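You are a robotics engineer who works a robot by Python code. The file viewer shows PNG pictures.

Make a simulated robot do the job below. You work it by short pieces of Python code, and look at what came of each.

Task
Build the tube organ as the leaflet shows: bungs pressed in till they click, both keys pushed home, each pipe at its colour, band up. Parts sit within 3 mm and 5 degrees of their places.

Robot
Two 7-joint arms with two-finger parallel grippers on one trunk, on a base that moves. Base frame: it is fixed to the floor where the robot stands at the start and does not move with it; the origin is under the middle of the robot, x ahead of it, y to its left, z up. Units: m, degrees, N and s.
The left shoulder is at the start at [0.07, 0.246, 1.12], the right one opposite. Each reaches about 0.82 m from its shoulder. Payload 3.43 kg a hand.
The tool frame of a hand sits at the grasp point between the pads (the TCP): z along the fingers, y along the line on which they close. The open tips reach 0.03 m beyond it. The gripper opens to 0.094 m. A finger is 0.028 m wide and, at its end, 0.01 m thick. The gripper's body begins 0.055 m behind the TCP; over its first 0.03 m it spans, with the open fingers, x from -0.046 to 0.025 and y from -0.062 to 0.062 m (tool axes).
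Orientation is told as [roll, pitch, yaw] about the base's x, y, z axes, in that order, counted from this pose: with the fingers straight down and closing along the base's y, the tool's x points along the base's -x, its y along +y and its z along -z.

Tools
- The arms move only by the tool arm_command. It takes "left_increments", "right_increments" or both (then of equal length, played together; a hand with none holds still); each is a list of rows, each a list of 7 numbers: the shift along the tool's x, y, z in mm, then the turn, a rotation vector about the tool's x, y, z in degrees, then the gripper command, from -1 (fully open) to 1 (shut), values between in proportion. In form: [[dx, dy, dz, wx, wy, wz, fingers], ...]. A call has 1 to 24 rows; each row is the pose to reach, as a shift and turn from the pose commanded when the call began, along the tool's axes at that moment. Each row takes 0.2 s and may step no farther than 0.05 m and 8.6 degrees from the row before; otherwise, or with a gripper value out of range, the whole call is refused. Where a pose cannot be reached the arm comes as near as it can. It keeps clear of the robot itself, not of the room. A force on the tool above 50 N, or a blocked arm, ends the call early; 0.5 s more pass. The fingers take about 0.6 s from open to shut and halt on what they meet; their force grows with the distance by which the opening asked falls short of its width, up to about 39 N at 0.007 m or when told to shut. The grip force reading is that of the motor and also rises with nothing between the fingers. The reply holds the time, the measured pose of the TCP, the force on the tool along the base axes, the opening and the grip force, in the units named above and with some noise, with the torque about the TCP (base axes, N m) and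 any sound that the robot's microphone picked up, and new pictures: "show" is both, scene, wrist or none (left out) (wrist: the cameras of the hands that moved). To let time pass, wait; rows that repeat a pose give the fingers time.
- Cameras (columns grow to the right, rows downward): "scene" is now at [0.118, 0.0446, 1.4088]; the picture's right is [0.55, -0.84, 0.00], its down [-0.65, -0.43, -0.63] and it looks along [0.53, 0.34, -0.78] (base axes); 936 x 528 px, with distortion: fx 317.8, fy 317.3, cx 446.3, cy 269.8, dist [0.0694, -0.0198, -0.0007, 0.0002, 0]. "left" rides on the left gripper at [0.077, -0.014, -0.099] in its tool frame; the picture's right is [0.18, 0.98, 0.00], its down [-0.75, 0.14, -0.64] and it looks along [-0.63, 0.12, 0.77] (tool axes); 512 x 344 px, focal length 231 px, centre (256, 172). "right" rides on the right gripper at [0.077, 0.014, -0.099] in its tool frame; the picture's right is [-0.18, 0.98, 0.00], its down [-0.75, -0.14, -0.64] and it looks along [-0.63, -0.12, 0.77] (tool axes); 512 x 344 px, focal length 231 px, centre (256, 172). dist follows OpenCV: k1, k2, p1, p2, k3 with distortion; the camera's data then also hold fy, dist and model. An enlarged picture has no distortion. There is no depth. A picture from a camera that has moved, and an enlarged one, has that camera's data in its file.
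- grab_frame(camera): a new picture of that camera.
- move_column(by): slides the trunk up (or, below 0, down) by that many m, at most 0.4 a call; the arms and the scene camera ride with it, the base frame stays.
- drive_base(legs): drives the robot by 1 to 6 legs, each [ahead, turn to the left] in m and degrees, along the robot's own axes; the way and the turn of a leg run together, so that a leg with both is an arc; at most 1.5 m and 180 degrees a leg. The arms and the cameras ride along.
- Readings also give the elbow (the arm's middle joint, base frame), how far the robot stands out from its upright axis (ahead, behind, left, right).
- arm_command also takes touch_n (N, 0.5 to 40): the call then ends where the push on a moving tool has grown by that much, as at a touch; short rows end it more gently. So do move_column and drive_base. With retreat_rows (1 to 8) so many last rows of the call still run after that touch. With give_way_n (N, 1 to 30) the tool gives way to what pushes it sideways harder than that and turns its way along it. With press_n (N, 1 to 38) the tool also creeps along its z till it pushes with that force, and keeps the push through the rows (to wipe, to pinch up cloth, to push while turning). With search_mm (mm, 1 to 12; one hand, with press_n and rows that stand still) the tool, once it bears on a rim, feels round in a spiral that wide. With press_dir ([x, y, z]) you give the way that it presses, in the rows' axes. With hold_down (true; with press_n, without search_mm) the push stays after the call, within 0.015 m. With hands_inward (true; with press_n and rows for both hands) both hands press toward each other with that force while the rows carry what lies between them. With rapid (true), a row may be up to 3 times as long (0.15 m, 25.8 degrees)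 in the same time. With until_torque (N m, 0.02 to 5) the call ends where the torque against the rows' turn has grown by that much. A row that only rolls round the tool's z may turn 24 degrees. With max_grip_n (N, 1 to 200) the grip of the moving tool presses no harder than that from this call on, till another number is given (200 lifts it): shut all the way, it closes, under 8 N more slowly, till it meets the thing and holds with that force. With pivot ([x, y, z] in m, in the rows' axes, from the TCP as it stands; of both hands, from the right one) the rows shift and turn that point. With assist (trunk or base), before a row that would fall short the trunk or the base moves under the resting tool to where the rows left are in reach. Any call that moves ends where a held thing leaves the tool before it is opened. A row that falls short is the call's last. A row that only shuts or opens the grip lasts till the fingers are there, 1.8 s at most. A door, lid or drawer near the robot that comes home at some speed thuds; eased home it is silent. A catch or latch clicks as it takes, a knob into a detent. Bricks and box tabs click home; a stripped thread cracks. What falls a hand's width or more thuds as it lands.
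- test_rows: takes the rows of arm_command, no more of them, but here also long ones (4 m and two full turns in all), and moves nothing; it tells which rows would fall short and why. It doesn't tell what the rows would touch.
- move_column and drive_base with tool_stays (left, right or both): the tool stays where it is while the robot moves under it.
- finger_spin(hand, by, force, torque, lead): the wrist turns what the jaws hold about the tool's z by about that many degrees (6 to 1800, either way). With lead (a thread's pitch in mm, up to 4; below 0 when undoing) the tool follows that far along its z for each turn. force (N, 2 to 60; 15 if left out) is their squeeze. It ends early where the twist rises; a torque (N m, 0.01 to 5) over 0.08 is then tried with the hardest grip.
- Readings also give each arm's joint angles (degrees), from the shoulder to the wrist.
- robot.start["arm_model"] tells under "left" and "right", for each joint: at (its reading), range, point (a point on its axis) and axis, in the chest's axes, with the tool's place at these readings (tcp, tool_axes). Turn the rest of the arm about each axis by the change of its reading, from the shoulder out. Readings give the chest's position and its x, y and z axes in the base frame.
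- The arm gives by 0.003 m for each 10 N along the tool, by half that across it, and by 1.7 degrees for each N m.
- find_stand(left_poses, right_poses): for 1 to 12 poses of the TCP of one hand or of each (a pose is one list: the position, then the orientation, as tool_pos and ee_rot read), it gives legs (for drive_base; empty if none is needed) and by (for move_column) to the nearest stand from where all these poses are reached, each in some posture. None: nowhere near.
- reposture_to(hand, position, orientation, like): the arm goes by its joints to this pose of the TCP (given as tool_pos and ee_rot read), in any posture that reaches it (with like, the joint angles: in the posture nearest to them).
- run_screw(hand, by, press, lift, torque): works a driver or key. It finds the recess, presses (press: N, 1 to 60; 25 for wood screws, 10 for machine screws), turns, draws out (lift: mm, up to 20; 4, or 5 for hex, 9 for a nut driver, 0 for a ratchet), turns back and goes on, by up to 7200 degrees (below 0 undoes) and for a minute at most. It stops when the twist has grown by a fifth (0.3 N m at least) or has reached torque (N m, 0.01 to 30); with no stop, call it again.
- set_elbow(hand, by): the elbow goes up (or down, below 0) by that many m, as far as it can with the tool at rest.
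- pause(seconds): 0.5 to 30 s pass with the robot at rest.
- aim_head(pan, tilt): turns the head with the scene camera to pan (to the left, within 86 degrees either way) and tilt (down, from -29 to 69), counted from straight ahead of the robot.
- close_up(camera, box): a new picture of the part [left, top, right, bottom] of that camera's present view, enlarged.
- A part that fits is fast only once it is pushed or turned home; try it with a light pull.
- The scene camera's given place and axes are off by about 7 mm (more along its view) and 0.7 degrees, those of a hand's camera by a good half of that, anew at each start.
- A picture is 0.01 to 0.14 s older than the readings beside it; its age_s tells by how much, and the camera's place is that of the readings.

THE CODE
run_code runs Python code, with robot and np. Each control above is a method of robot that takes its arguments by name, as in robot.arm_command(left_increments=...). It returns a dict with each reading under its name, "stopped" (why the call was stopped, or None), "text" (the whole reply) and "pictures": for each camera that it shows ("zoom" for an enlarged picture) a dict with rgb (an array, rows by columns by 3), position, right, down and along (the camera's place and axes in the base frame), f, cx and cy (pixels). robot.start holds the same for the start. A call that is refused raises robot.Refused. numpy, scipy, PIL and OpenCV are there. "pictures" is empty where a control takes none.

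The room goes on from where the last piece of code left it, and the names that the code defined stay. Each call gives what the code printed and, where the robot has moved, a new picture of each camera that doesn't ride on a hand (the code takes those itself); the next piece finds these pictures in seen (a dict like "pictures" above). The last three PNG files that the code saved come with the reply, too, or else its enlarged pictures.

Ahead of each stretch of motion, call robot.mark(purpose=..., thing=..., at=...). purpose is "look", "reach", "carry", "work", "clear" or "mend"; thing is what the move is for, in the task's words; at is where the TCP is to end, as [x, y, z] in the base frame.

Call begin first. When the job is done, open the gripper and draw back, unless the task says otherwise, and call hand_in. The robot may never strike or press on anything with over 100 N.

Request:
begin()

```text
The code runs in /workdir/runs/start0.
time_s: 0.0
left_tool_pos: [0.3502, 0.4711, 1.0368]
left_ee_rot: [-0.1, -0.1, 0.0]
left_force: [-0.9, -0.6, -0.5]
left_wrist_torque: [0.01, -0.03, 0.01]
left_opening: 0.0939
left_gripper_force: 0.1
left_joint angles: [164.8, -4.3, -44.5, 117.9, 34.3, -64.7, -35.1]
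left_elbow: [0.1637, 0.2457, 1.3957]
right_tool_pos: [0.3578, 0.0035, 1.0081]
right_ee_rot: [-0.1, 0.0, 0.1]
right_force: [-0.3, 0.2, -0.3]
right_wrist_torque: [0.0, 0.04, 0.01]
right_opening: 0.094
right_gripper_force: 0.2
right_joint angles: [160.0, -1.3, 45.2, 114.5, -0.8, -60.1, 70.5]
right_elbow: [0.1895, -0.2193, 1.3827]
trunk travel left (down, up): [-0.7, 0.14]
robot x, y, heading: [-0.0014, 0.0004, -0.2]
stands out: [0.415, 0.272, 0.534, 0.312]
chest position: [-0.0005, -0.0002, 1.1188]
chest axes: [[1.0, 0.0, -0.0001], [0.0, 1.0, -0.0001], [0.0001, 0.0001, 1.0]]
head pan, tilt: [33.2, 51.1]
at 0 s; pictures: scene
```

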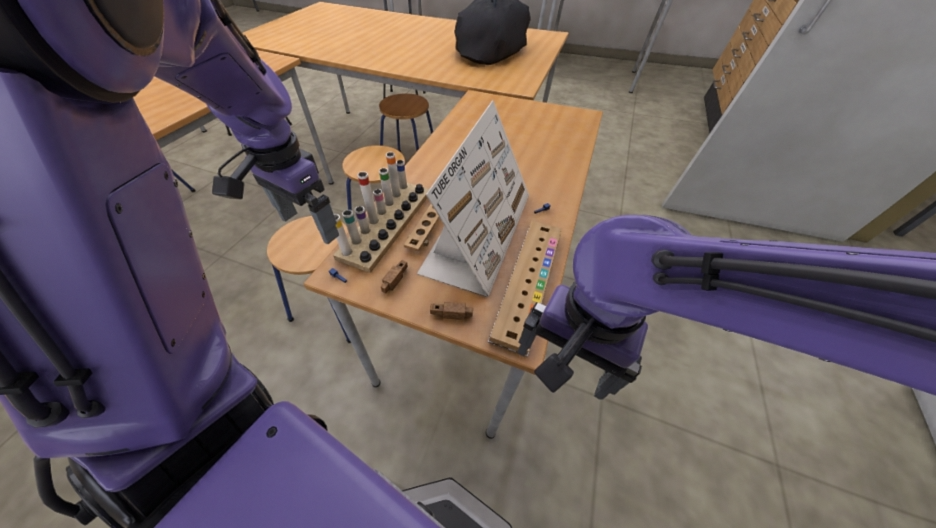

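```python
from PIL import Image
import json
print({k:(v if k not in('pictures','arm_model') else None) for k,v in robot.start.items()})
def save(p,name): Image.fromarray(p['rgb']).save(name)
Z={}
for n,b in dict(leaf=[405,95,555,295],rack=[315,140,455,295],base=[420,190,580,365]).items():
    r=robot.close_up(camera='scene',box=b); p=r['pictures']['zoom']; Z[n]=p; save(p,n+'.png'); print(p['rgb'].shape,{k:v for k,v in p.items() if k!='rgb'})
```

```text
{'stopped': None, 'text': 'time_s: 0.0\nleft_tool_pos: [0.3502, 0.4711, 1.0368]\nleft_ee_rot: [-0.1, -0.1, 0.0]\nleft_force: [-0.9, -0.6, -0.5]\nleft_wrist_torque: [0.01, -0.03, 0.01]\nleft_opening: 0.0939\nleft_gripper_force: 0.1\nleft_joint angles: [164.8, -4.3, -44.5, 117.9, 34.3, -64.7, -35.1]\nleft_elbow: [0.1637, 0.2457, 1.3957]\nright_tool_pos: [0.3578, 0.0035, 1.0081]\nright_ee_rot: [-0.1, 0.0, 0.1]\nright_force: [-0.3, 0.2, -0.3]\nright_wrist_torque: [0.0, 0.04, 0.01]\nright_opening: 0.094\nright_gripper_force: 0.2\nright_joint angles: [160.0, -1.3, 45.2, 114.5, -0.8, -60.1, 70.5]\nright_elbow: [0.1895, -0.2193, 1.3827]\ntrunk travel left (down, up): [-0.7, 0.14]\nrobot x, y, heading: [-0.0014, 0.0004, -0.2]\nstands out: [0.415, 0.272, 0.534, 0.312]\nchest position: [-0.0005, -0.0002, 1.1188]\nchest axes: [[1.0, 0.0, -0.0001], [0.0, 1.0, -0.0001], [0.0001, 0.0001, 1.0]]\nhead pan, tilt: [33.2, 51.1]', 'time_s': 0.0, 'left_tool_pos': [0.3502, 0.4711, 1.0368], 'left_ee_rot': [-0.1, -0.1, 0.0], 'left_force': [-0.9, -0.6, -0.5], 'left_wrist_torque': [0.01, -0.03, 0.01], 'left_opening': 0.0939, 'left_gripper_force': 0.1, 'left_joint angles': [164.8, -4.3, -44.5, 117.9, 34.3, -64.7, -35.1], 'left_elbow': [0.1637, 0.2457, 1.3957], 'right_tool_pos': [0.3578, 0.0035, 1.0081], 'right_ee_rot': [-0.1, 0.0, 0.1], 'right_force':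 [-0.3, 0.2, -0.3], 'right_wrist_torque': [0.0, 0.04, 0.01], 'right_opening': 0.094, 'right_gripper_force': 0.2, 'right_joint angles': [160.0, -1.3, 45.2, 114.5, -0.8, -60.1, 70.5], 'right_elbow': [0.1895, -0.2193, 1.3827], 'trunk travel left (down, up)': [-0.7, 0.14], 'robot x, y, heading': [-0.0014, 0.0004, -0.2], 'stands out': [0.415, 0.272, 0.534, 0.312], 'chest position': [-0.0005, -0.0002, 1.1188], 'chest axes': [[1.0, 0.0, -0.0001], [0.0, 1.0, -0.0001], [0.0001, 0.0001, 1.0]], 'head pan, tilt': [33.2, 51.1], 'pictures': None, 'arm_model': None}
(526, 936, 3) {'position': array([0.118 , 0.0446, 1.4088]), 'right': array([ 5.477e-01, -8.367e-01,  1.000e-04]), 'down': array([-0.6509, -0.4262, -0.6282]), 'along': array([ 0.5256,  0.3441, -0.778 ]), 'f': 848.9, 'cx': 379.0, 'cy': 458.3, 'age_s': 0.041}
(526, 936, 3) {'position': array([0.118 , 0.0446, 1.4088]), 'right': array([ 5.477e-01, -8.367e-01,  1.000e-04]), 'down': array([-0.6509, -0.4262, -0.6282]), 'along': array([ 0.5256,  0.3441, -0.778 ]), 'f': 1086.6, 'cx': 675.1, 'cy': 439.4, 'age_s': 0.041}
(526, 936, 3) {'position': array([0.118 , 0.0446, 1.4088]), 'right': array([ 5.477e-01, -8.367e-01,  1.000e-04]), 'down': array([-0.6509, -0.4262, -0.6282]), 'along': array([ 0.5256,  0.3441, -0.778 ]), 'f': 958.5, 'cx': 308.3, 'cy': 239.7, 'age_s': 0.041}
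at 0 s; pictures: leaf.png, rack.png, base.png
```

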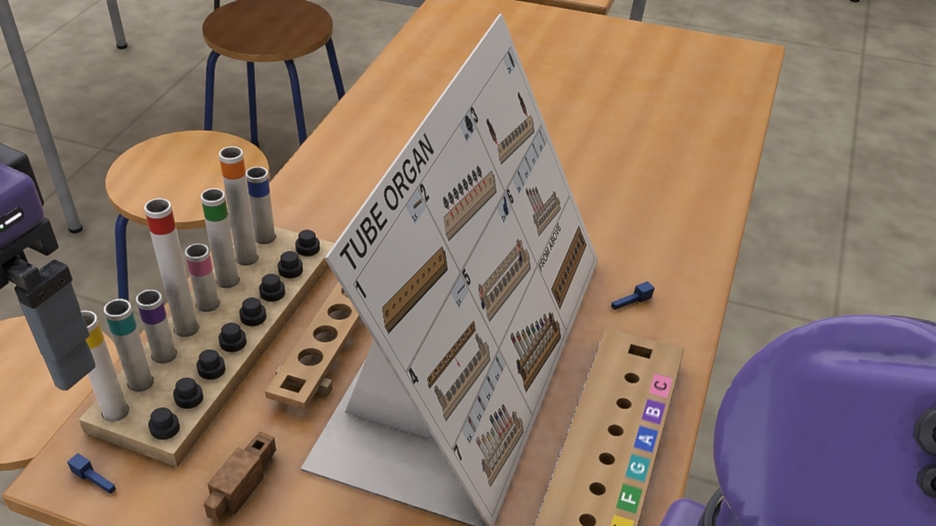

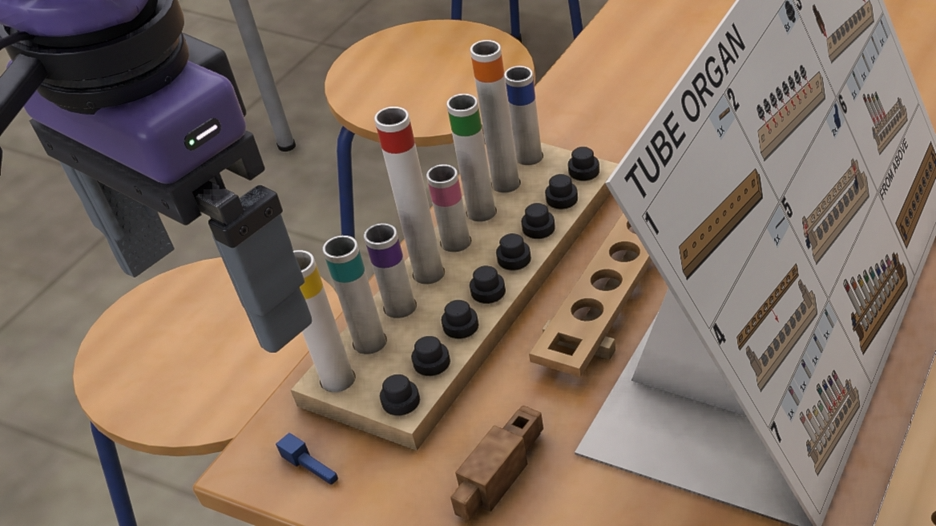

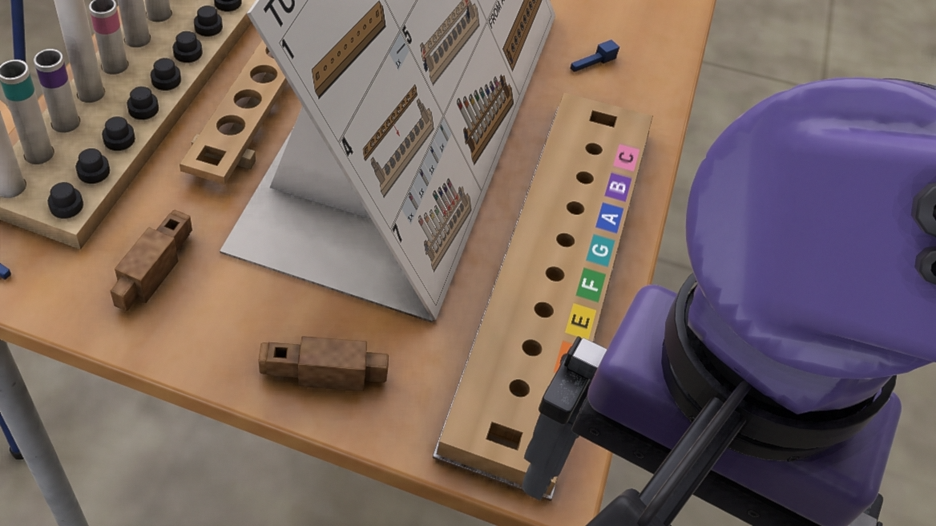

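```python
for c in ['left','right','scene']:
    r=robot.grab_frame(camera=c); p=r['pictures'][c]; Z[c+'0']=p; print(c,{k:v for k,v in p.items() if k!='rgb'})
Image.fromarray(Z['left0']['rgb']).resize((1024,688),Image.LANCZOS).save('l.png')
Image.fromarray(Z['right0']['rgb']).resize((1024,688),Image.LANCZOS).save('r.png')
print(robot.start['arm_model'])
```

```text
left {'position': array([0.2718, 0.4573, 1.136 ]), 'right': array([-0.1836,  0.9829,  0.0014]), 'down': array([0.7536, 0.1399, 0.6424]), 'along': array([ 0.6312,  0.119 , -0.7664]), 'f': 231.4, 'cx': 256.0, 'cy': 172.0, 'age_s': 0.055}
right {'position': array([0.2805, 0.0174, 1.1087]), 'right': array([1.828e-01, 9.831e-01, 7.000e-04]), 'down': array([ 0.7532, -0.1405,  0.6425]), 'along': array([ 0.6318, -0.1169, -0.7663]), 'f': 231.4, 'cx': 256.0, 'cy': 172.0, 'age_s': 0.028}
scene {'position': array([0.118 , 0.0446, 1.4088]), 'right': array([ 5.477e-01, -8.367e-01,  1.000e-04]), 'down': array([-0.6509, -0.4262, -0.6282]), 'along': array([ 0.5256,  0.3441, -0.778 ]), 'f': 317.8, 'cx': 446.3, 'cy': 269.8, 'fy': 317.3, 'dist': array([ 0.0694, -0.0198, -0.0007,  0.0002,  0.    ]), 'model': 'radial', 'age_s': 0.041}
{'left': {'at': [164.81, -4.34, -44.54, 117.95, 34.26, -64.68, -35.15], 'range': [[-66.0, 170.0], [-23.0, 147.0], [-147.0, 147.0], [2.0, 144.0], [-164.0, 164.0], [-164.0, 164.0], [-172.0, 172.0]], 'point': [[0.0699, 0.1769, 0.0001], [0.0699, 0.2461, 0.0001], [0.0926, 0.2395, 0.0837], [0.1663, 0.2449, 0.2747], [0.2362, 0.3226, 0.237], [0.3494, 0.4712, 0.1072], [0.3494, 0.4712, 0.0522]], 'axis': [[0.0, -1.0, -0.0001], [-0.9651, 0.0, 0.262], [-0.2613, 0.0759, -0.9623], [-0.6627, 0.7107, 0.2359], [-0.4976, -0.6534, 0.5706], [0.4983, -0.7083, 0.5], [-0.0002, -0.0003, 1.0]], 'slides': [False, False, False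, False, False, False, False], 'tcp': [0.3494, 0.4712, -0.0828], 'tool_axes': [[-1.0, 0.0002, -0.0002], [0.0002, 1.0, 0.0003], [0.0002, 0.0003, -1.0]]}, 'right': {'at': [159.98, -1.29, 45.19, 114.54, -0.82, -60.12, 70.49], 'range': [[-66.0, 170.0], [-23.0, 147.0], [-147.0, 147.0], [2.0, 144.0], [-164.0, 164.0], [-164.0, 164.0], [-172.0, 172.0]], 'point': [[0.0699, -0.1772, 0.0001], [0.0699, -0.2464, 0.0], [0.0996, -0.2445, 0.0816], [0.1884, -0.2189, 0.2644], [0.2545, -0.1415, 0.2199], [0.358, 0.0031, 0.0782], [0.3581, 0.0031, 0.0232]], 'axis': [[0.0, -1.0, -0.0001], [0.9396, 0.0, -0.3422], [0.3421, 0.0225, 0.9394], [-0.672, 0.7046, 0.2279], [0.4553, 0.6358, -0.6232], [0.8168, -0.2882, -0.4998], [0.0005, 0.0003, -1.0]], 'slides': [False, False, False, False, False, False, False], 'tcp': [0.3581, 0.0032, -0.1118], 'tool_axes': [[-1.0, -0.0011, -0.0005], [-0.0011, 1.0, 0.0003], [0.0005, 0.0003, -1.0]]}}
at 0 s; pictures: l.png, r.png
```

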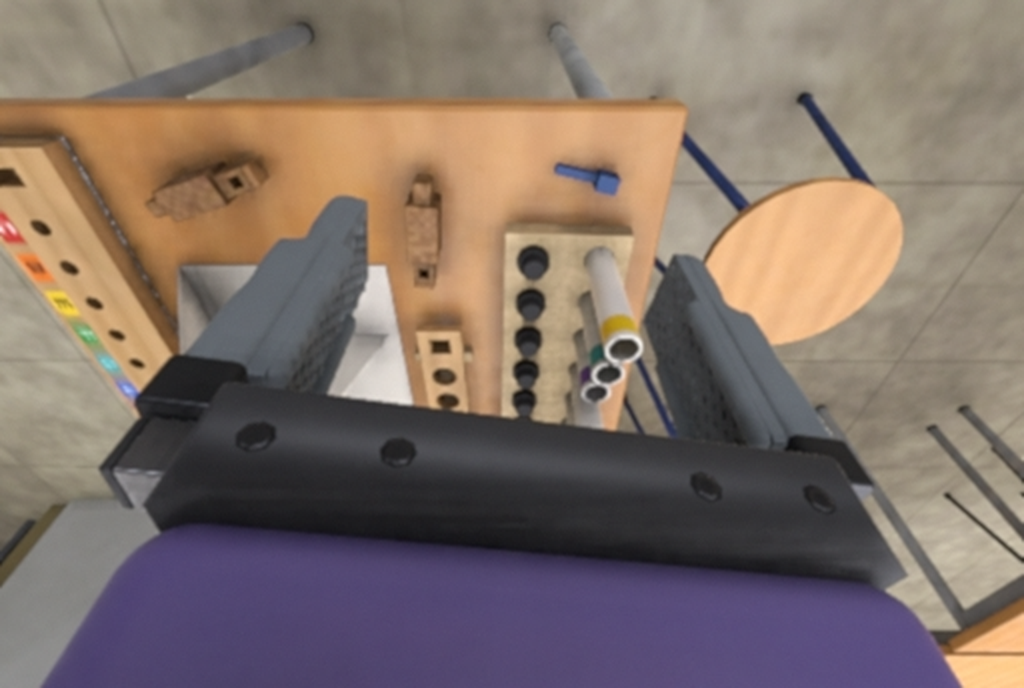

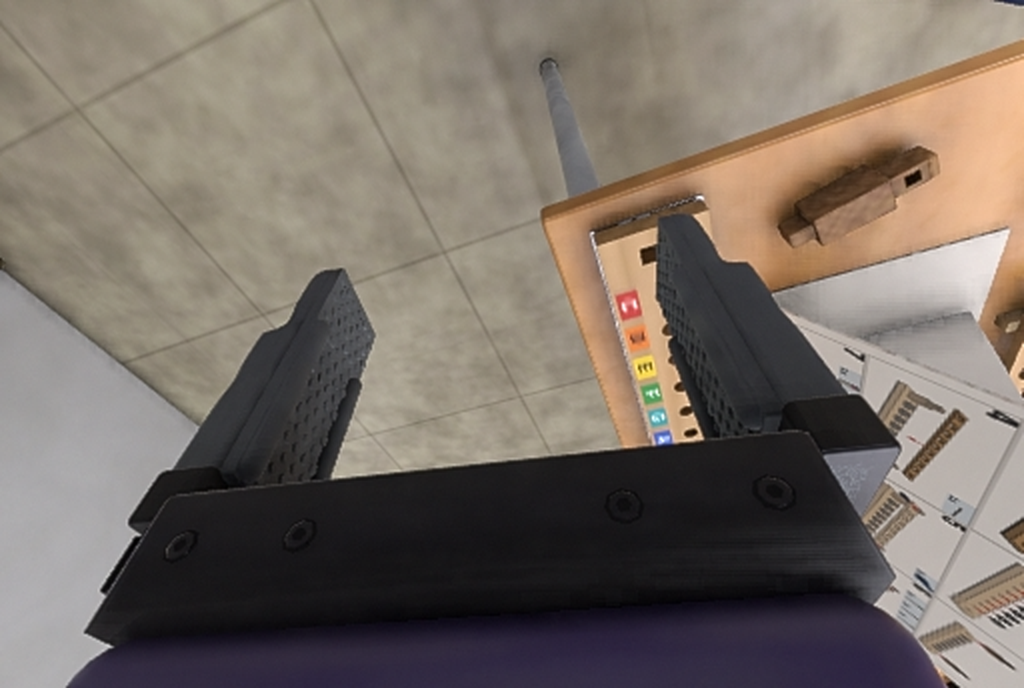

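```python
import cv2
def ray(p,u,v):
    if 'dist' in p:
        K=np.array([[p['f'],0,p['cx']],[0,p.get('fy',p['f']),p['cy']],[0,0,1]])
        x,y=cv2.undistortPoints(np.array([[[u,v]]],float),K,np.array(p['dist']))[0,0]
    else: x,y=(u-p['cx'])/p['f'],(v-p['cy'])/p['f']
    d=p['along']+x*p['right']+y*p['down']; return d/np.linalg.norm(d)
def onz(p,u,v,z):
    d=ray(p,u,v); return p['position']+d*(z-p['position'][2])/d[2]
def proj(p,X):
    X=np.asarray(X,float); D=X-p['position']; z=D@p['along']; x=D@p['right']/z; y=D@p['down']/z
    if 'dist' in p:
        k1,k2,p1,p2,k3=p['dist']; r2=x*x+y*y; g=1+k1*r2+k2*r2*r2
        x,y=x*g+2*p1*x*y+p2*(r2+2*x*x), y*g+p1*(r2+2*y*y)+2*p2*x*y
    return np.stack([p['cx']+p['f']*x,p['cy']+p.get('fy',p['f'])*y],-1)
def tri(obs):
    A=np.zeros((3,3));b=np.zeros(3)
    for p,u,v in obs:
        d=ray(p,u,v);M=np.eye(3)-np.outer(d,d);A+=M;b+=M@p['position']
    X=np.linalg.solve(A,b)
    return X,[round(float(np.linalg.norm(np.cross(X-p['position'],ray(p,u,v)))),4) for p,u,v in obs]
np.set_printoptions(precision=4,suppress=True)
L0,R0=Z['left0'],Z['right0']
print('leaf foot corner',tri([(Z['base'],221,250),(L0,386/2,265/2),(R0,1009/2,228/2)]))
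print('leaf foot corner2',tri([(Z['base'],436,320),(L0,179/2,266/2),(R0,773/2,293/2)]))
print('table corner L',tri([(Z['rack'],195,487),(L0,686/2,106/2)]))
print('rack corner',tri([(Z['rack'],413,432),(L0,505/2,236/2)]))
print('post hole',tri([(Z['base'],280,352),(L0,237/2,183/2),(R0,913/2,178/2)]))
print('yellow top',tri([(Z['rack'],300,259),(L0,624/2,347/2)]))
print('teal top',tri([(Z['rack'],340,246),(L0,607/2,374/2)]))
print('purple top',tri([(Z['rack'],381,234),(L0,595/2,393/2)]))
# leaflet mosaic
tiles=[]
for b in [[420,95,520,195],[420,150,535,235],[420,205,535,300]]:
    tiles.append(robot.close_up(camera='scene',box=b)['pictures']['zoom'])
for i,t in enumerate(tiles): save(t,f't{i}.png')
```

```text
leaf foot corner (array([0.5116, 0.3844, 0.7603]), [0.0071, 0.0028, 0.0087])
leaf foot corner2 (array([0.5407, 0.1989, 0.7683]), [0.0033, 0.0016, 0.0042])
table corner L (array([0.3268, 0.6003, 0.7633]), [0.0046, 0.0046])
rack corner (array([0.4402, 0.4842, 0.7907]), [0.0038, 0.0038])
post hole (array([0.4429, 0.2756, 0.7832]), [0.0072, 0.0015, 0.0074])
yellow top (array([0.4447, 0.5618, 0.9135]), [0.0001, 0.0001])
teal top (array([0.4812, 0.565 , 0.8984]), [0.001, 0.001])
purple top (array([0.5243, 0.5728, 0.8748]), [0.0009, 0.0009])
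at 0 s; pictures: t0.png, t1.png, t2.png
```

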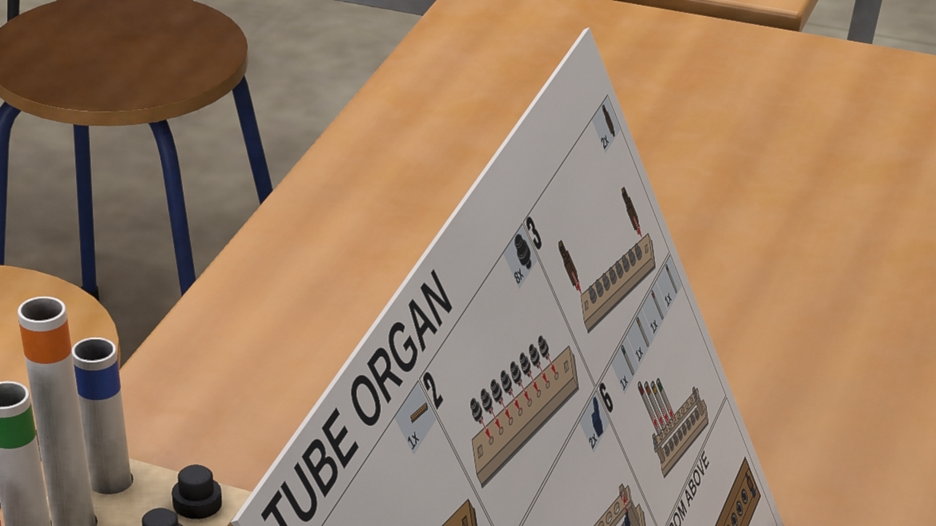

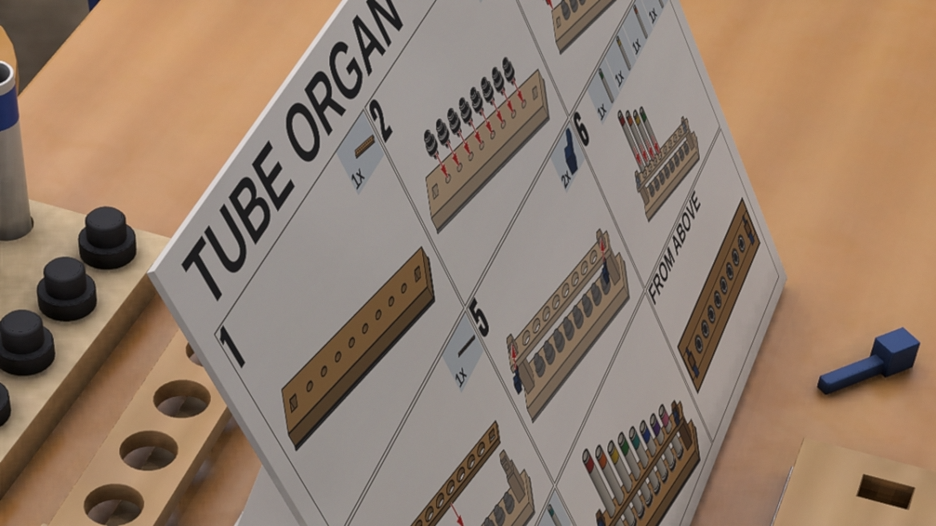

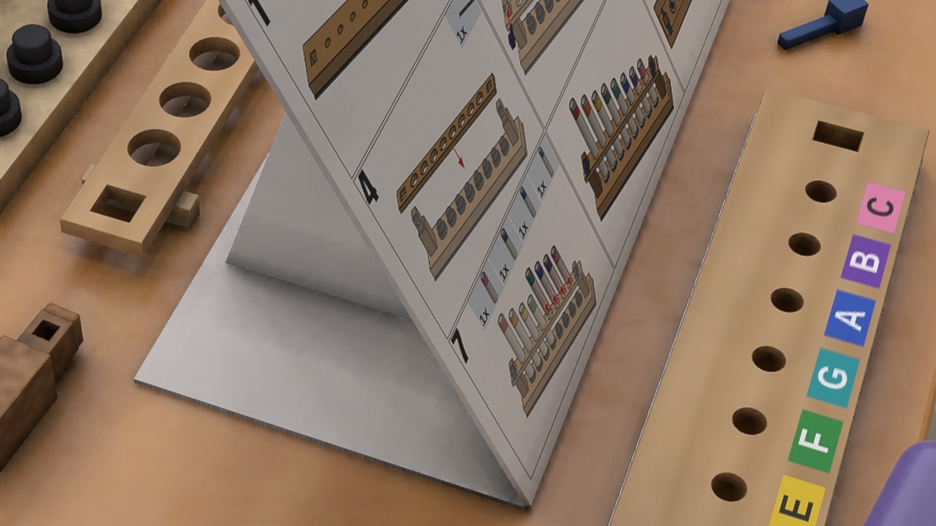

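```python
tl=ray(tiles[1],151,273); tr=ray(tiles[0],589,29); br=ray(tiles[1],785,280); bl=ray(tiles[2],529,507)
# depths from parallelogram
A=np.stack([tl,-tr,br],1); s=np.linalg.solve(A,bl); 
C0=tiles[0]['position']; k=(0.765-C0[2])/bl[2]
TL,TR,BR,BL=[C0+k*a*d for a,d in zip([*s,1],[tl,tr,br,bl])]
print(TL,TR,BR,BL,np.linalg.norm(TR-TL),np.linalg.norm(BL-TL))
tl2=[]
for x in range(420,530,40):
  for y in range(95,295,30):
    tl2.append(robot.close_up(camera='scene',box=[x-20,y-10,x+70,y+40])['pictures']['zoom'])
def mosaic(tls,O,U,V,W,H):
    uu,vv=np.meshgrid(np.linspace(0,1,W),np.linspace(0,1,H)); X=O+uu[...,None]*U+vv[...,None]*V
    out=np.zeros((H,W,3));n=np.zeros((H,W,1))
    for t in tls:
        q=proj(t,X).astype(np.float32);h,w=t['rgb'].shape[:2]
        m=((q[...,0]>2)&(q[...,0]<w-3)&(q[...,1]>2)&(q[...,1]<h-3))[...,None]
        out+=m*cv2.remap(t['rgb'],q[...,0],q[...,1],cv2.INTER_CUBIC);n+=m
    return (out/np.maximum(n,1)).astype(np.uint8)
M=mosaic(tl2,TL,TR-TL,BL-TL,2100,1600)
M=np.clip(M*1.4,0,255).astype(np.uint8)
Image.fromarray(M).resize((1400,1066),Image.LANCZOS).save('leafflat.png')
Image.fromarray(M[620:1130,:1450]).save('leafmid.png')
Image.fromarray(M[1080:,650:]).save('leafbot.png')
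```

```text
[0.5077 0.3446 1.0285] [0.9236 0.425  1.0259] [0.9544 0.278  0.7625] [0.5386 0.1977 0.765 ] 0.4235450537147633 0.3032338853114282
at 0 s; pictures: leafflat.png, leafmid.png, leafbot.png
```

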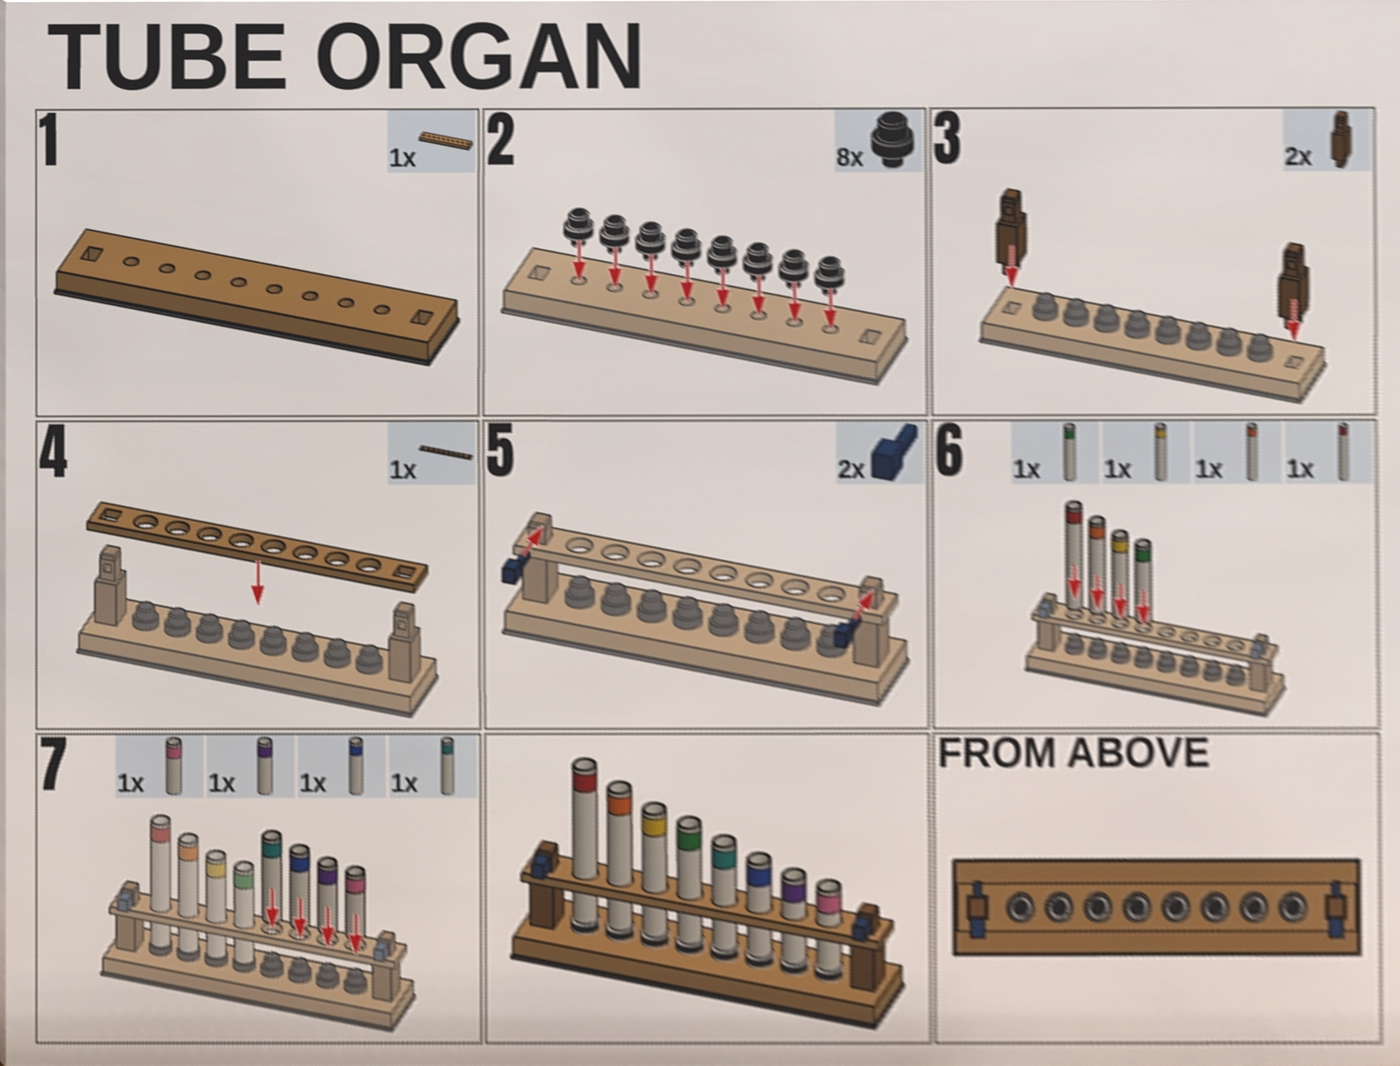

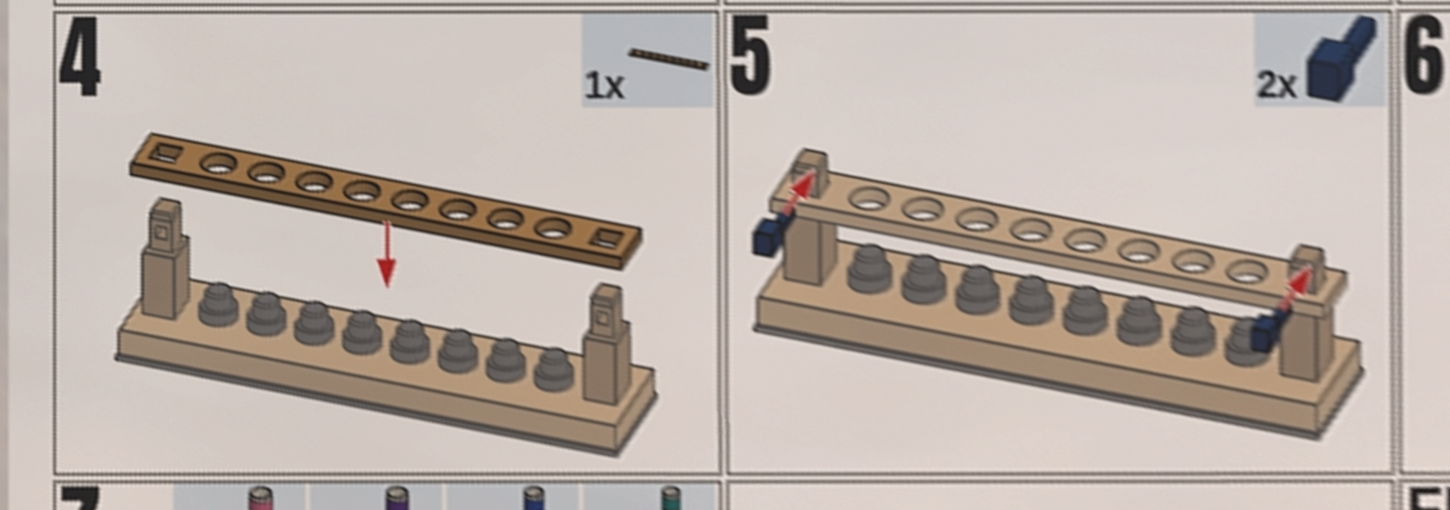

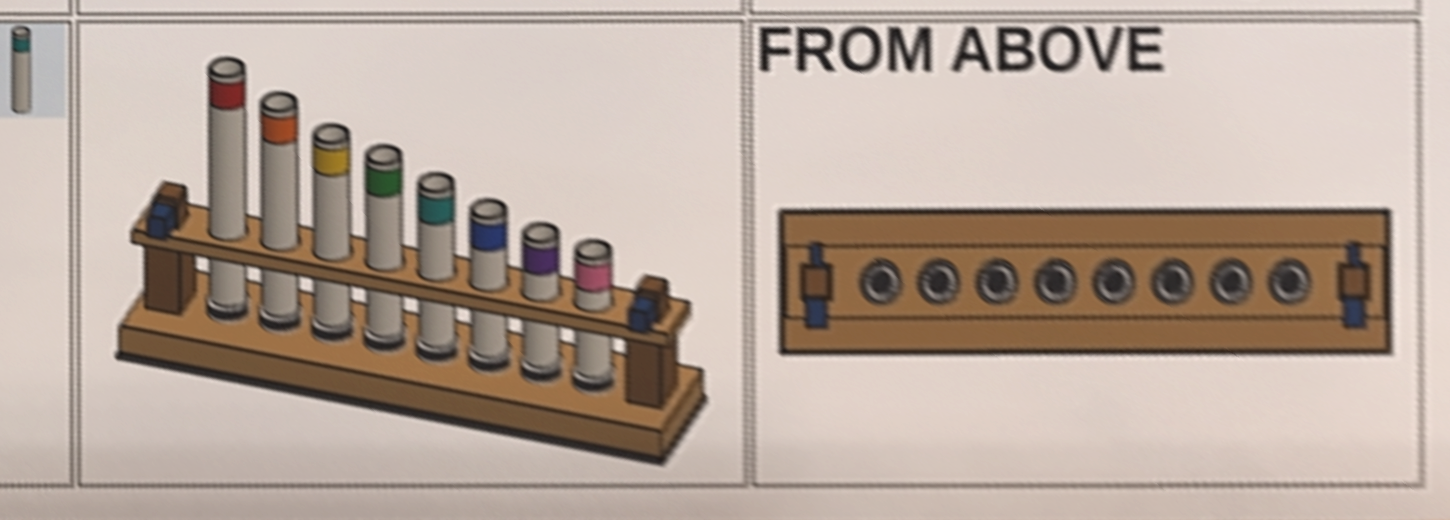

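```python
for n,b in dict(rk1=[320,195,440,285],rk2=[345,145,445,225],bd1=[470,275,570,360]).items():
    p=robot.close_up(camera='scene',box=b)['pictures']['zoom']; Z[n]=p; save(p,n+'.png')
```

```text
at 0 s; pictures: rk1.png, rk2.png, bd1.png
```

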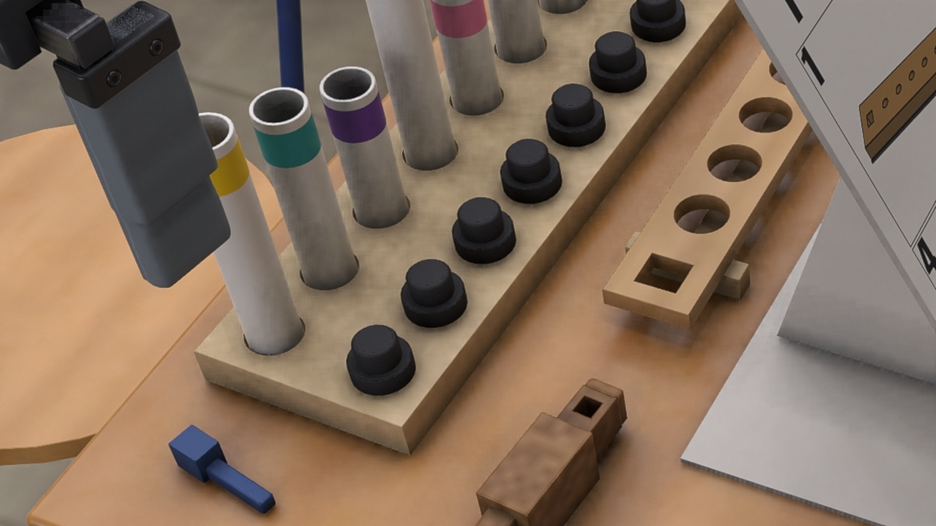

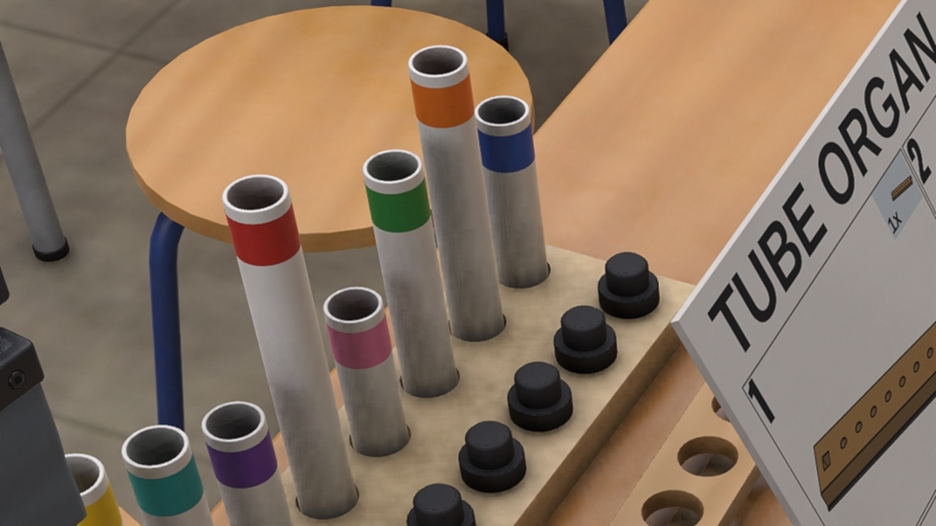

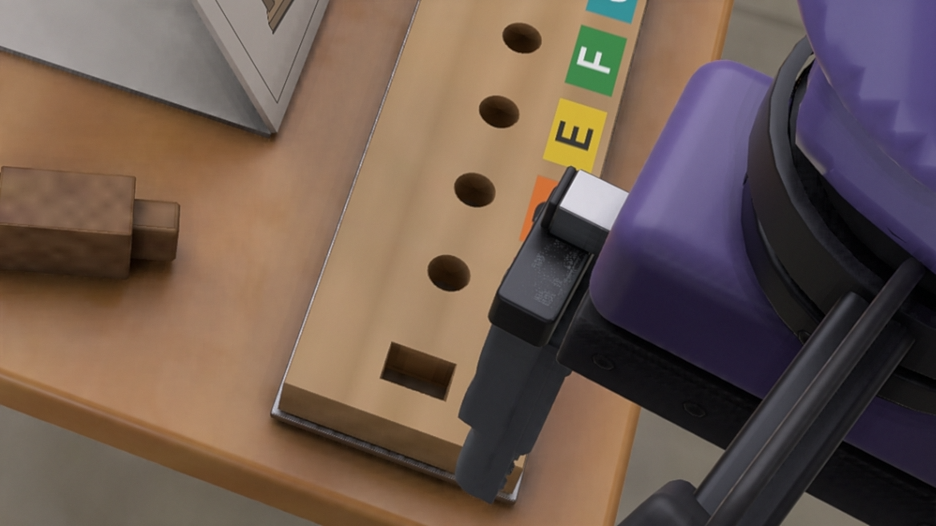

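```python
for n,b in dict(posts=[372,252,482,330],bd2=[500,192,580,300],rail=[385,190,465,260]).items():
    p=robot.close_up(camera='scene',box=b)['pictures']['zoom']; Z[n]=p; save(p,n+'.png')
```

```text
at 0 s; pictures: posts.png, bd2.png, rail.png
```

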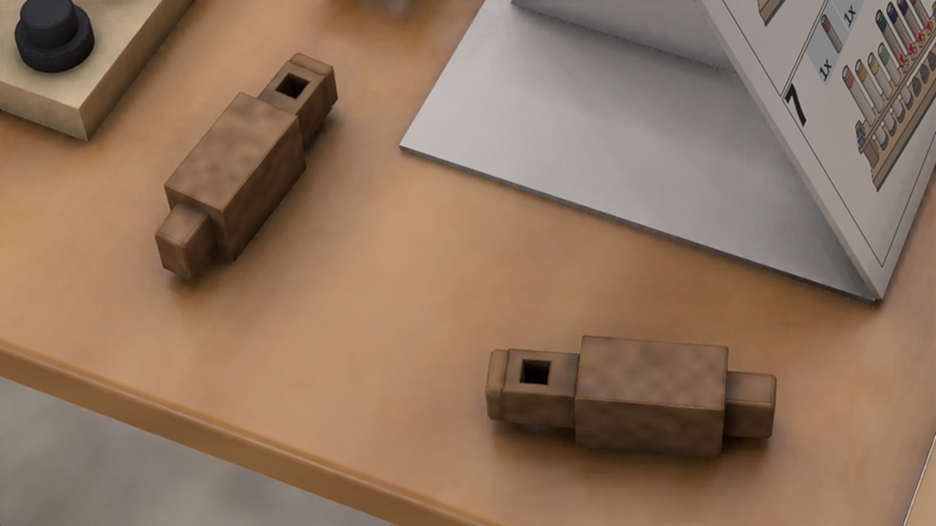

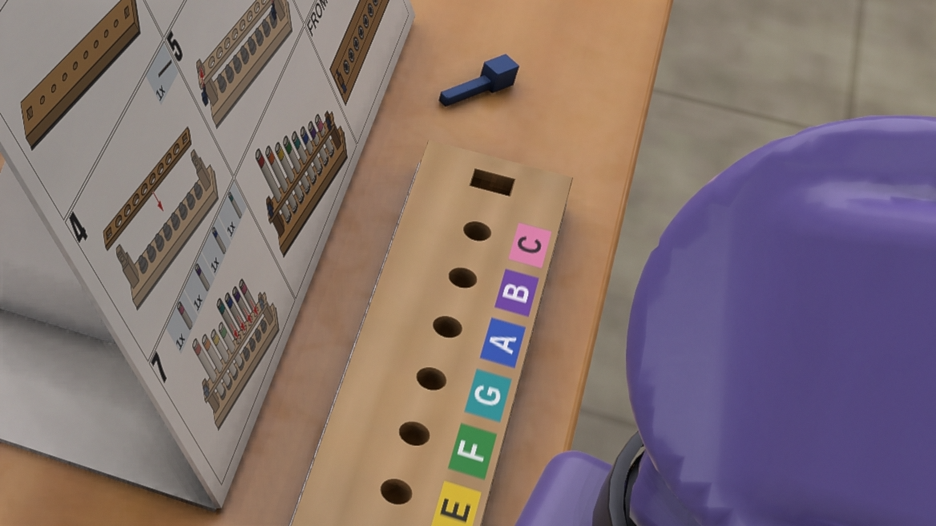

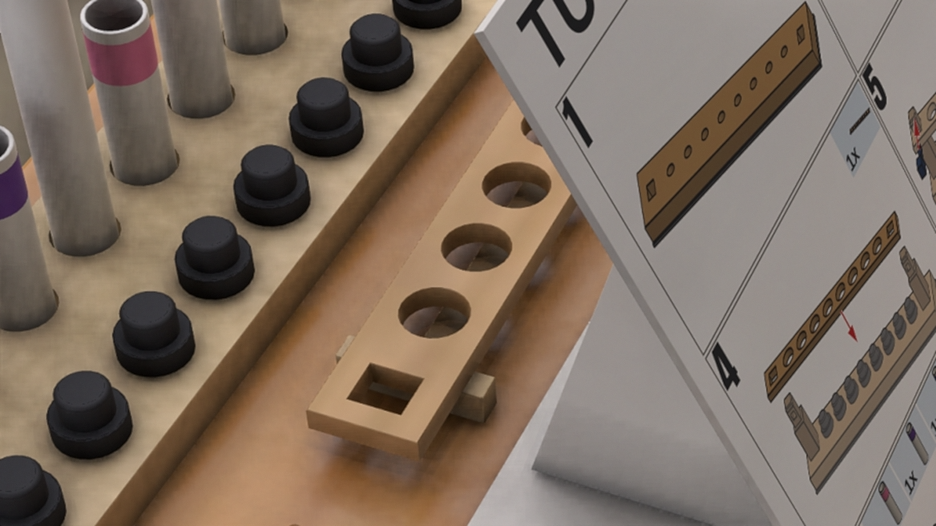

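```python
for n,c,b in [('Lz1','left',[180,60,340,220]),('Lz2','left',[0,50,150,200]),('Rz1','right',[370,55,512,175])]:
    p=robot.close_up(camera=c,box=b)['pictures']['zoom']; Z[n]=p; save(p,n+'.png'); print(p['rgb'].shape)
```

```text
(344, 512, 3)
(344, 512, 3)
(344, 512, 3)
at 0 s; pictures: Lz1.png, Lz2.png, Rz1.png
```

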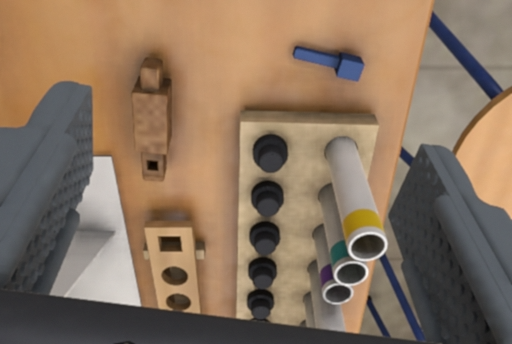

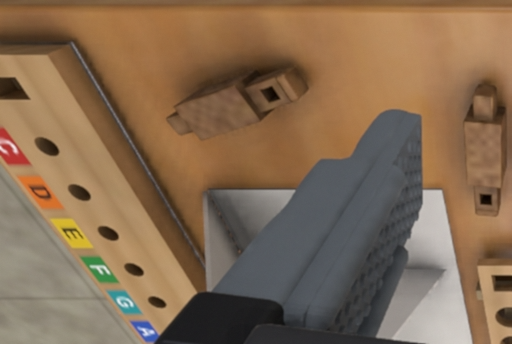

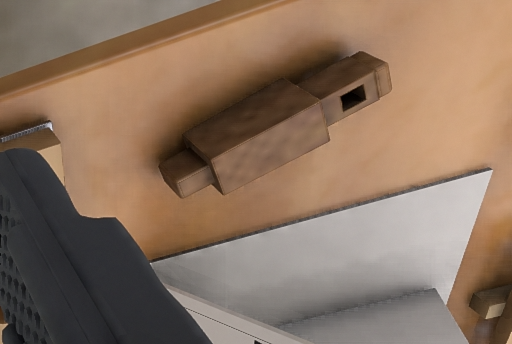

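```python
from scipy.spatial.transform import Rotation as Rot
from scipy.optimize import least_squares
CAL={c:np.zeros(6) for c in['scene','left','right']}
def fix(p,cam,e=None):
    e=CAL[cam] if e is None else e
    Rm=np.stack([p['right'],p['down'],p['along']],1); U,_,Vt=np.linalg.svd(Rm); Rm=U@Vt
    q=dict(p); q['position']=p['position']+Rm@e[:3]; R2=Rm@Rot.from_rotvec(e[3:6]).as_matrix()
    q['right'],q['down'],q['along']=R2.T; return q
OB={ # name: list of (pic,cam,u,v)
'foot1':[('posts','scene',401,147),('Lz1','left',111,156),('Rz1','right',492,169)],
'foot2':[('posts','scene',878,299),('Lz2','left',205,190),('Rz1','right',152,262)],
'pAhole':[('posts','scene',535,372),('Lz2','left',269,94),('Rz1','right',353,98)],
'pBhole':[('posts','scene',292,86),('Lz2','left',486,199.5),('Lz1','left',152,165)],
'rackc1':[('rk1','scene',404,428),('Lz1','left',240,121)],
'rackc2':[('rk1','scene',195,353),('Lz1','left',378,124)],
'railsq':[('rail','scene',386,388),('Lz1','left',170,244)],
'railh1':[('rail','scene',434,312),('Lz1','left',174.5,276)],
'railh2':[('rail','scene',476,247),('Lz1','left',178.5,302)],
'h1':[('bd1','scene',448.5,272.5),('Lz2','left',47,146.5)],
'h2':[('bd1','scene',474.5,189.5),('Lz2','left',79.5,192.5)],
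'h3':[('bd1','scene',499,111.5),('Lz2','left',108,233)],
'h4':[('bd1','scene',521.5,38),('Lz2','left',133.5,269.5)],
'h5':[('bd2','scene',431,378.5),('Lz2','left',157,302)],
'teal':[('rk1','scene',280,106),('Lz1','left',350,273)],
'purple':[('rk1','scene',348.5,84),('Lz1','left',337,294)],
'plate':[('bd1','scene',273,414),('Lz2','left',73,43),('Rz1','right',50,122)],
'E':[('bd1','scene',575,135),('Lz2','left',71,233),('right0','right',645/2,368/2)],
'F':[('bd1','scene',596,60),('Lz2','left',99,269),('right0','right',652/2,393/2)],
}
def bundle(OB,extra=None):
    names=list(OB); X0=[tri([(Z[p],u,v) for p,c,u,v in OB[n]])[0] for n in names]
    cams=['scene','left','right']
    def res(x):
        E={c:x[6*i:6*i+6] for i,c in enumerate(cams)}; P=dict(zip(names,x[18:].reshape(-1,3))); r=[]
        fx={}
        for n in names:
            for p,c,u,v in OB[n]:
                if p not in fx: fx[p]=fix(Z[p],c,E[c])
                r+=list((proj(fx[p],P[n])-[u,v])/max(1.0,Z[p]['f']/700))
        for c in cams:
            s=1 if c=='scene' else .55
            r+=list(E[c][:3]/(0.005*s))+list(E[c][3:]/np.radians(0.5*s))
        if extra: r+=list(extra(P))
        return np.array(r)
    s=least_squares(res,np.r_[np.zeros(18),np.ravel(X0)],x_scale=0.001,loss='soft_l1')
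    return {c:s.x[6*i:6*i+6] for i,c in enumerate(cams)},dict(zip(names,s.x[18:].reshape(-1,3))),s
E,P,s=bundle(OB,lambda P:[(P[k][2]-P['h1'][2])/0.0003 for k in['h2','h3','h4','h5','E','F']]+[(P['foot1'][2]-P['foot2'][2])/.001,(P['pAhole'][2]-P['pBhole'][2])/.0003])
print(E,np.sqrt(np.mean(s.fun**2)))
for k in P: print(k,P[k])
```

```text
{'scene': array([ 0.0045, -0.0014,  0.0032,  0.0012,  0.0066,  0.0095]), 'left': array([ 0.0004,  0.0014, -0.0007, -0.0048,  0.0006,  0.002 ]), 'right': array([-0.0005, -0.0026, -0.0004,  0.0033,  0.0021, -0.0058])} 1.1364105230233725
foot1 [0.5128 0.3817 0.761 ]
foot2 [0.5399 0.2006 0.7672]
pAhole [0.4445 0.2729 0.783 ]
pBhole [0.5007 0.4215 0.783 ]
rackc1 [0.4522 0.4864 0.7755]
rackc2 [0.4341 0.5942 0.7772]
railsq [0.5863 0.4429 0.7804]
railh1 [0.6275 0.4509 0.7806]
railh2 [0.6656 0.4584 0.7798]
h1 [0.5151 0.1063 0.7806]
h2 [0.5528 0.1131 0.7806]
h3 [0.5904 0.1198 0.7806]
h4 [0.6281 0.1266 0.7806]
h5 [0.6659 0.1336 0.7806]
teal [0.5055 0.5777 0.8774]
purple [0.5496 0.5846 0.8555]
plate [0.443  0.1367 0.7579]
E [0.596  0.0903 0.7806]
F [0.6334 0.0973 0.7806]
at 0 s; pictures: none, as the robot has not moved
```

```python
OB.pop('foot2')
E,P,s=bundle(OB,lambda P:[(P[k][2]-P['h1'][2])/0.0003 for k in['h2','h3','h4','h5','E','F']]+[(P['pAhole'][2]-P['pBhole'][2])/.0003])
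print(E,np.sqrt(np.mean(s.fun**2)))
CAL.update(E)
for k in P: print(k,P[k],[np.round(proj(fix(Z[p],c),P[k])-[u,v],1).tolist() for p,c,u,v in OB[k]])
d=P['h5']-P['h1']; TH=np.arctan2(d[1],d[0]); print(np.degrees(TH),np.linalg.norm(d)/4)
Rt=Rot.from_euler('z',TH).as_matrix()
def T(X): return np.asarray(X)@Rt      # base->table
def B(X): return np.asarray(X)@Rt.T
def S(n,u,v,z,c='scene'): return T(onz(fix(Z[n],c),u,v,z))
zb=P['h1'][2]
print('holes',[S('base',u,v,zb) for u,v in[(519,388),(532,348),(544,310),(555,274),(565,240),(575,208),(585,177),(594,149)]])
print('mort near',[S('bd1',u,v,zb) for u,v in[(391,342),(456,364),(445,401),(380,377)]])
print('mort far',[S('bd2',u,v,zb) for u,v in[(475,169),(515,179),(511,196),(471,186)]])
print('board',[S('bd1',285,384,zb),S('bd2',429,141,zb),S('bd2',573,177,zb)])
zr=P['rackc1'][2]
print('rack',T(P['rackc1']),T(P['rackc2']),S('rk2',696,287,zr))
print('rail',[S('rail',u,v,P['railsq'][2]) for u,v in[(307,410),(419,444),(369,363),(425,379),(402,415),(346,397),(434,312),(476,247),(517,185)]])
for z in (0.795,0.80): print('bungtop',z,[S('rk1',u,v,z) for u,v in[(375,341),(430,275),(480,212),(528,153),(574,97),(616,44)]],S('rk2',584,318,z),S('rk2',627,265,z))
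print('pipe feet',[S('rk1',u,v,zr) for u,v in[(273,332),(329,269),(381,209),(430,151),(476,97)]],[S('rk2',u,v,zr) for u,v in[(429,379),(477,323),(523,270)]])
print('keys',S('rk1',193,443,.77),S('rk1',268,500,.765),S('bd2',501,65,.77),S('bd2',443,98,.765))
print('leaf',[T(x) for x in(TL,TR,BR,BL)],T(P['foot1']))
print('table',S('scene0',306,285,.756),S('scene0',537,369,.756),S('scene0',602,111,.756),S('scene0',468,90,.756))
print('legs',S('scene0',377,385,0),S('scene0',491,435,0))
```

```text
{'scene': array([ 0.0062, -0.0008,  0.0015,  0.0011,  0.0063,  0.008 ]), 'left': array([ 0.0004,  0.0016, -0.0019, -0.0035, -0.0013,  0.0001]), 'right': array([ 0.0002, -0.0029,  0.0008,  0.0018, -0.0005, -0.0088])} 0.34656598595911936
foot1 [0.5138 0.3813 0.7581] [[-1.4, -1.2], [-0.2, 0.1], [-0.1, -0.1]]
pAhole [0.4444 0.2709 0.7827] [[1.4, -0.7], [0.1, 0.1], [0.0, -0.2]]
pBhole [0.5006 0.4202 0.7827] [[-0.1, -0.6], [-0.3, -0.3], [0.3, 0.2]]
rackc1 [0.4522 0.4854 0.7744] [[-0.1, 0.2], [-0.0, 0.0]]
rackc2 [0.4341 0.5939 0.7755] [[0.1, -0.1], [0.0, -0.0]]
railsq [0.5866 0.4417 0.7798] [[0.0, -0.0], [-0.0, -0.0]]
railh1 [0.6278 0.4497 0.7801] [[-0.0, 0.0], [0.0, 0.0]]
railh2 [0.6659 0.4572 0.7793] [[-0.0, 0.1], [0.0, 0.0]]
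h1 [0.5149 0.1042 0.7815] [[-0.0, -0.2], [-0.0, -0.0]]
h2 [0.5527 0.1111 0.7815] [[-0.2, -0.1], [-0.1, 0.0]]
h3 [0.5903 0.1178 0.7815] [[-0.3, 0.3], [-0.1, 0.1]]
h4 [0.628  0.1247 0.7815] [[0.1, 0.2], [0.0, 0.0]]
h5 [0.6658 0.1317 0.7815] [[-0.5, 0.1], [-0.2, 0.2]]
teal [0.506  0.5775 0.8762] [[-0.1, 0.8], [0.0, 0.2]]
purple [0.55   0.5843 0.8545] [[0.0, -0.3], [-0.0, -0.1]]
plate [0.4424 0.1349 0.7591] [[0.7, -1.4], [0.1, -1.0], [0.0, 0.3]]
E [0.5957 0.0883 0.7815] [[1.0, 1.1], [0.2, 0.1], [0.2, -0.4]]
F [0.6332 0.0954 0.7815] [[-0.1, 1.5], [0.0, 0.3], [0.2, 0.2]]
10.347148505432639 0.03835672764579905
holes [array([0.5249, 0.01  , 0.7815]), array([0.5632, 0.0096, 0.7815]), array([0.6016, 0.0094, 0.7815]), array([0.6402, 0.0096, 0.7815]), array([0.6787, 0.01  , 0.7815]), array([0.7171, 0.0099, 0.7815]), array([0.7566, 0.0096, 0.7815]), array([0.7941, 0.0093, 0.7815])]
mort near [array([0.4899, 0.0218, 0.7815]), array([ 0.4901, -0.0017,  0.7815]), array([ 0.4748, -0.0017,  0.7815]), array([0.4751, 0.0217, 0.7815])]
mort far [array([0.8439, 0.0211, 0.7815]), array([ 0.8444, -0.0021,  0.7815]), array([ 0.8295, -0.0026,  0.7815]), array([0.8289, 0.0203, 0.7815])]
board [array([0.4599, 0.0516, 0.7815]), array([0.8575, 0.0513, 0.7815]), array([ 0.8588, -0.0329,  0.7815])]
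rack [0.5321 0.3963 0.7744] [0.5337 0.5063 0.7755] [0.8908 0.388  0.7744]
rail [array([0.6357, 0.3507, 0.7798]), array([0.6359, 0.3062, 0.7798]), array([0.6654, 0.3405, 0.7798]), array([0.6658, 0.318 , 0.7798]), array([0.6464, 0.3179, 0.7798]), array([0.6468, 0.3406, 0.7798]), array([0.6986, 0.3298, 0.7798]), array([0.7369, 0.33  , 0.7798]), array([0.7753, 0.3299, 0.7798])]
bungtop 0.795 [array([0.5573, 0.4216, 0.795 ]), array([0.6017, 0.4198, 0.795 ]), array([0.6463, 0.419 , 0.795 ]), array([0.6908, 0.4177, 0.795 ]), array([0.7356, 0.4161, 0.795 ]), array([0.7801, 0.4153, 0.795 ])] [0.8252 0.4144 0.795 ] [0.869  0.4132 0.795 ]
bungtop 0.8 [array([0.5538, 0.4183, 0.8   ]), array([0.5978, 0.4165, 0.8   ]), array([0.6421, 0.4157, 0.8   ]), array([0.6862, 0.4144, 0.8   ]), array([0.7306, 0.4129, 0.8   ]), array([0.7748, 0.4121, 0.8   ])] [0.8195 0.4112 0.8   ] [0.863  0.4099 0.8   ]
pipe feet [array([0.5587, 0.4815, 0.7744]), array([0.6029, 0.4795, 0.7744]), array([0.6473, 0.4781, 0.7744]), array([0.6924, 0.4772, 0.7744]), array([0.7369, 0.4762, 0.7744])] [array([0.7806, 0.4745, 0.7744]), array([0.8258, 0.4734, 0.7744]), array([0.871 , 0.4719, 0.7744])]
keys [0.4923 0.4804 0.77  ] [0.4809 0.4355 0.765 ] [0.9578 0.0256 0.77  ] [0.9189 0.0529 0.765 ]
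leaf [array([0.5614, 0.2478, 1.0285]), array([0.9849, 0.2522, 1.0259]), array([0.9888, 0.1021, 0.7625]), array([0.5653, 0.0977, 0.765 ])] [0.5739 0.2828 0.7581]
table [0.437 0.525 0.756] [ 0.441  -0.0588  0.756 ] [ 1.6662 -0.0637  0.756 ] [1.6609 0.5357 0.756 ]
legs [0.4673 0.4839 0.    ] [ 0.4688 -0.034   0.    ]
at 0 s; pictures: none, as the robot has not moved
```

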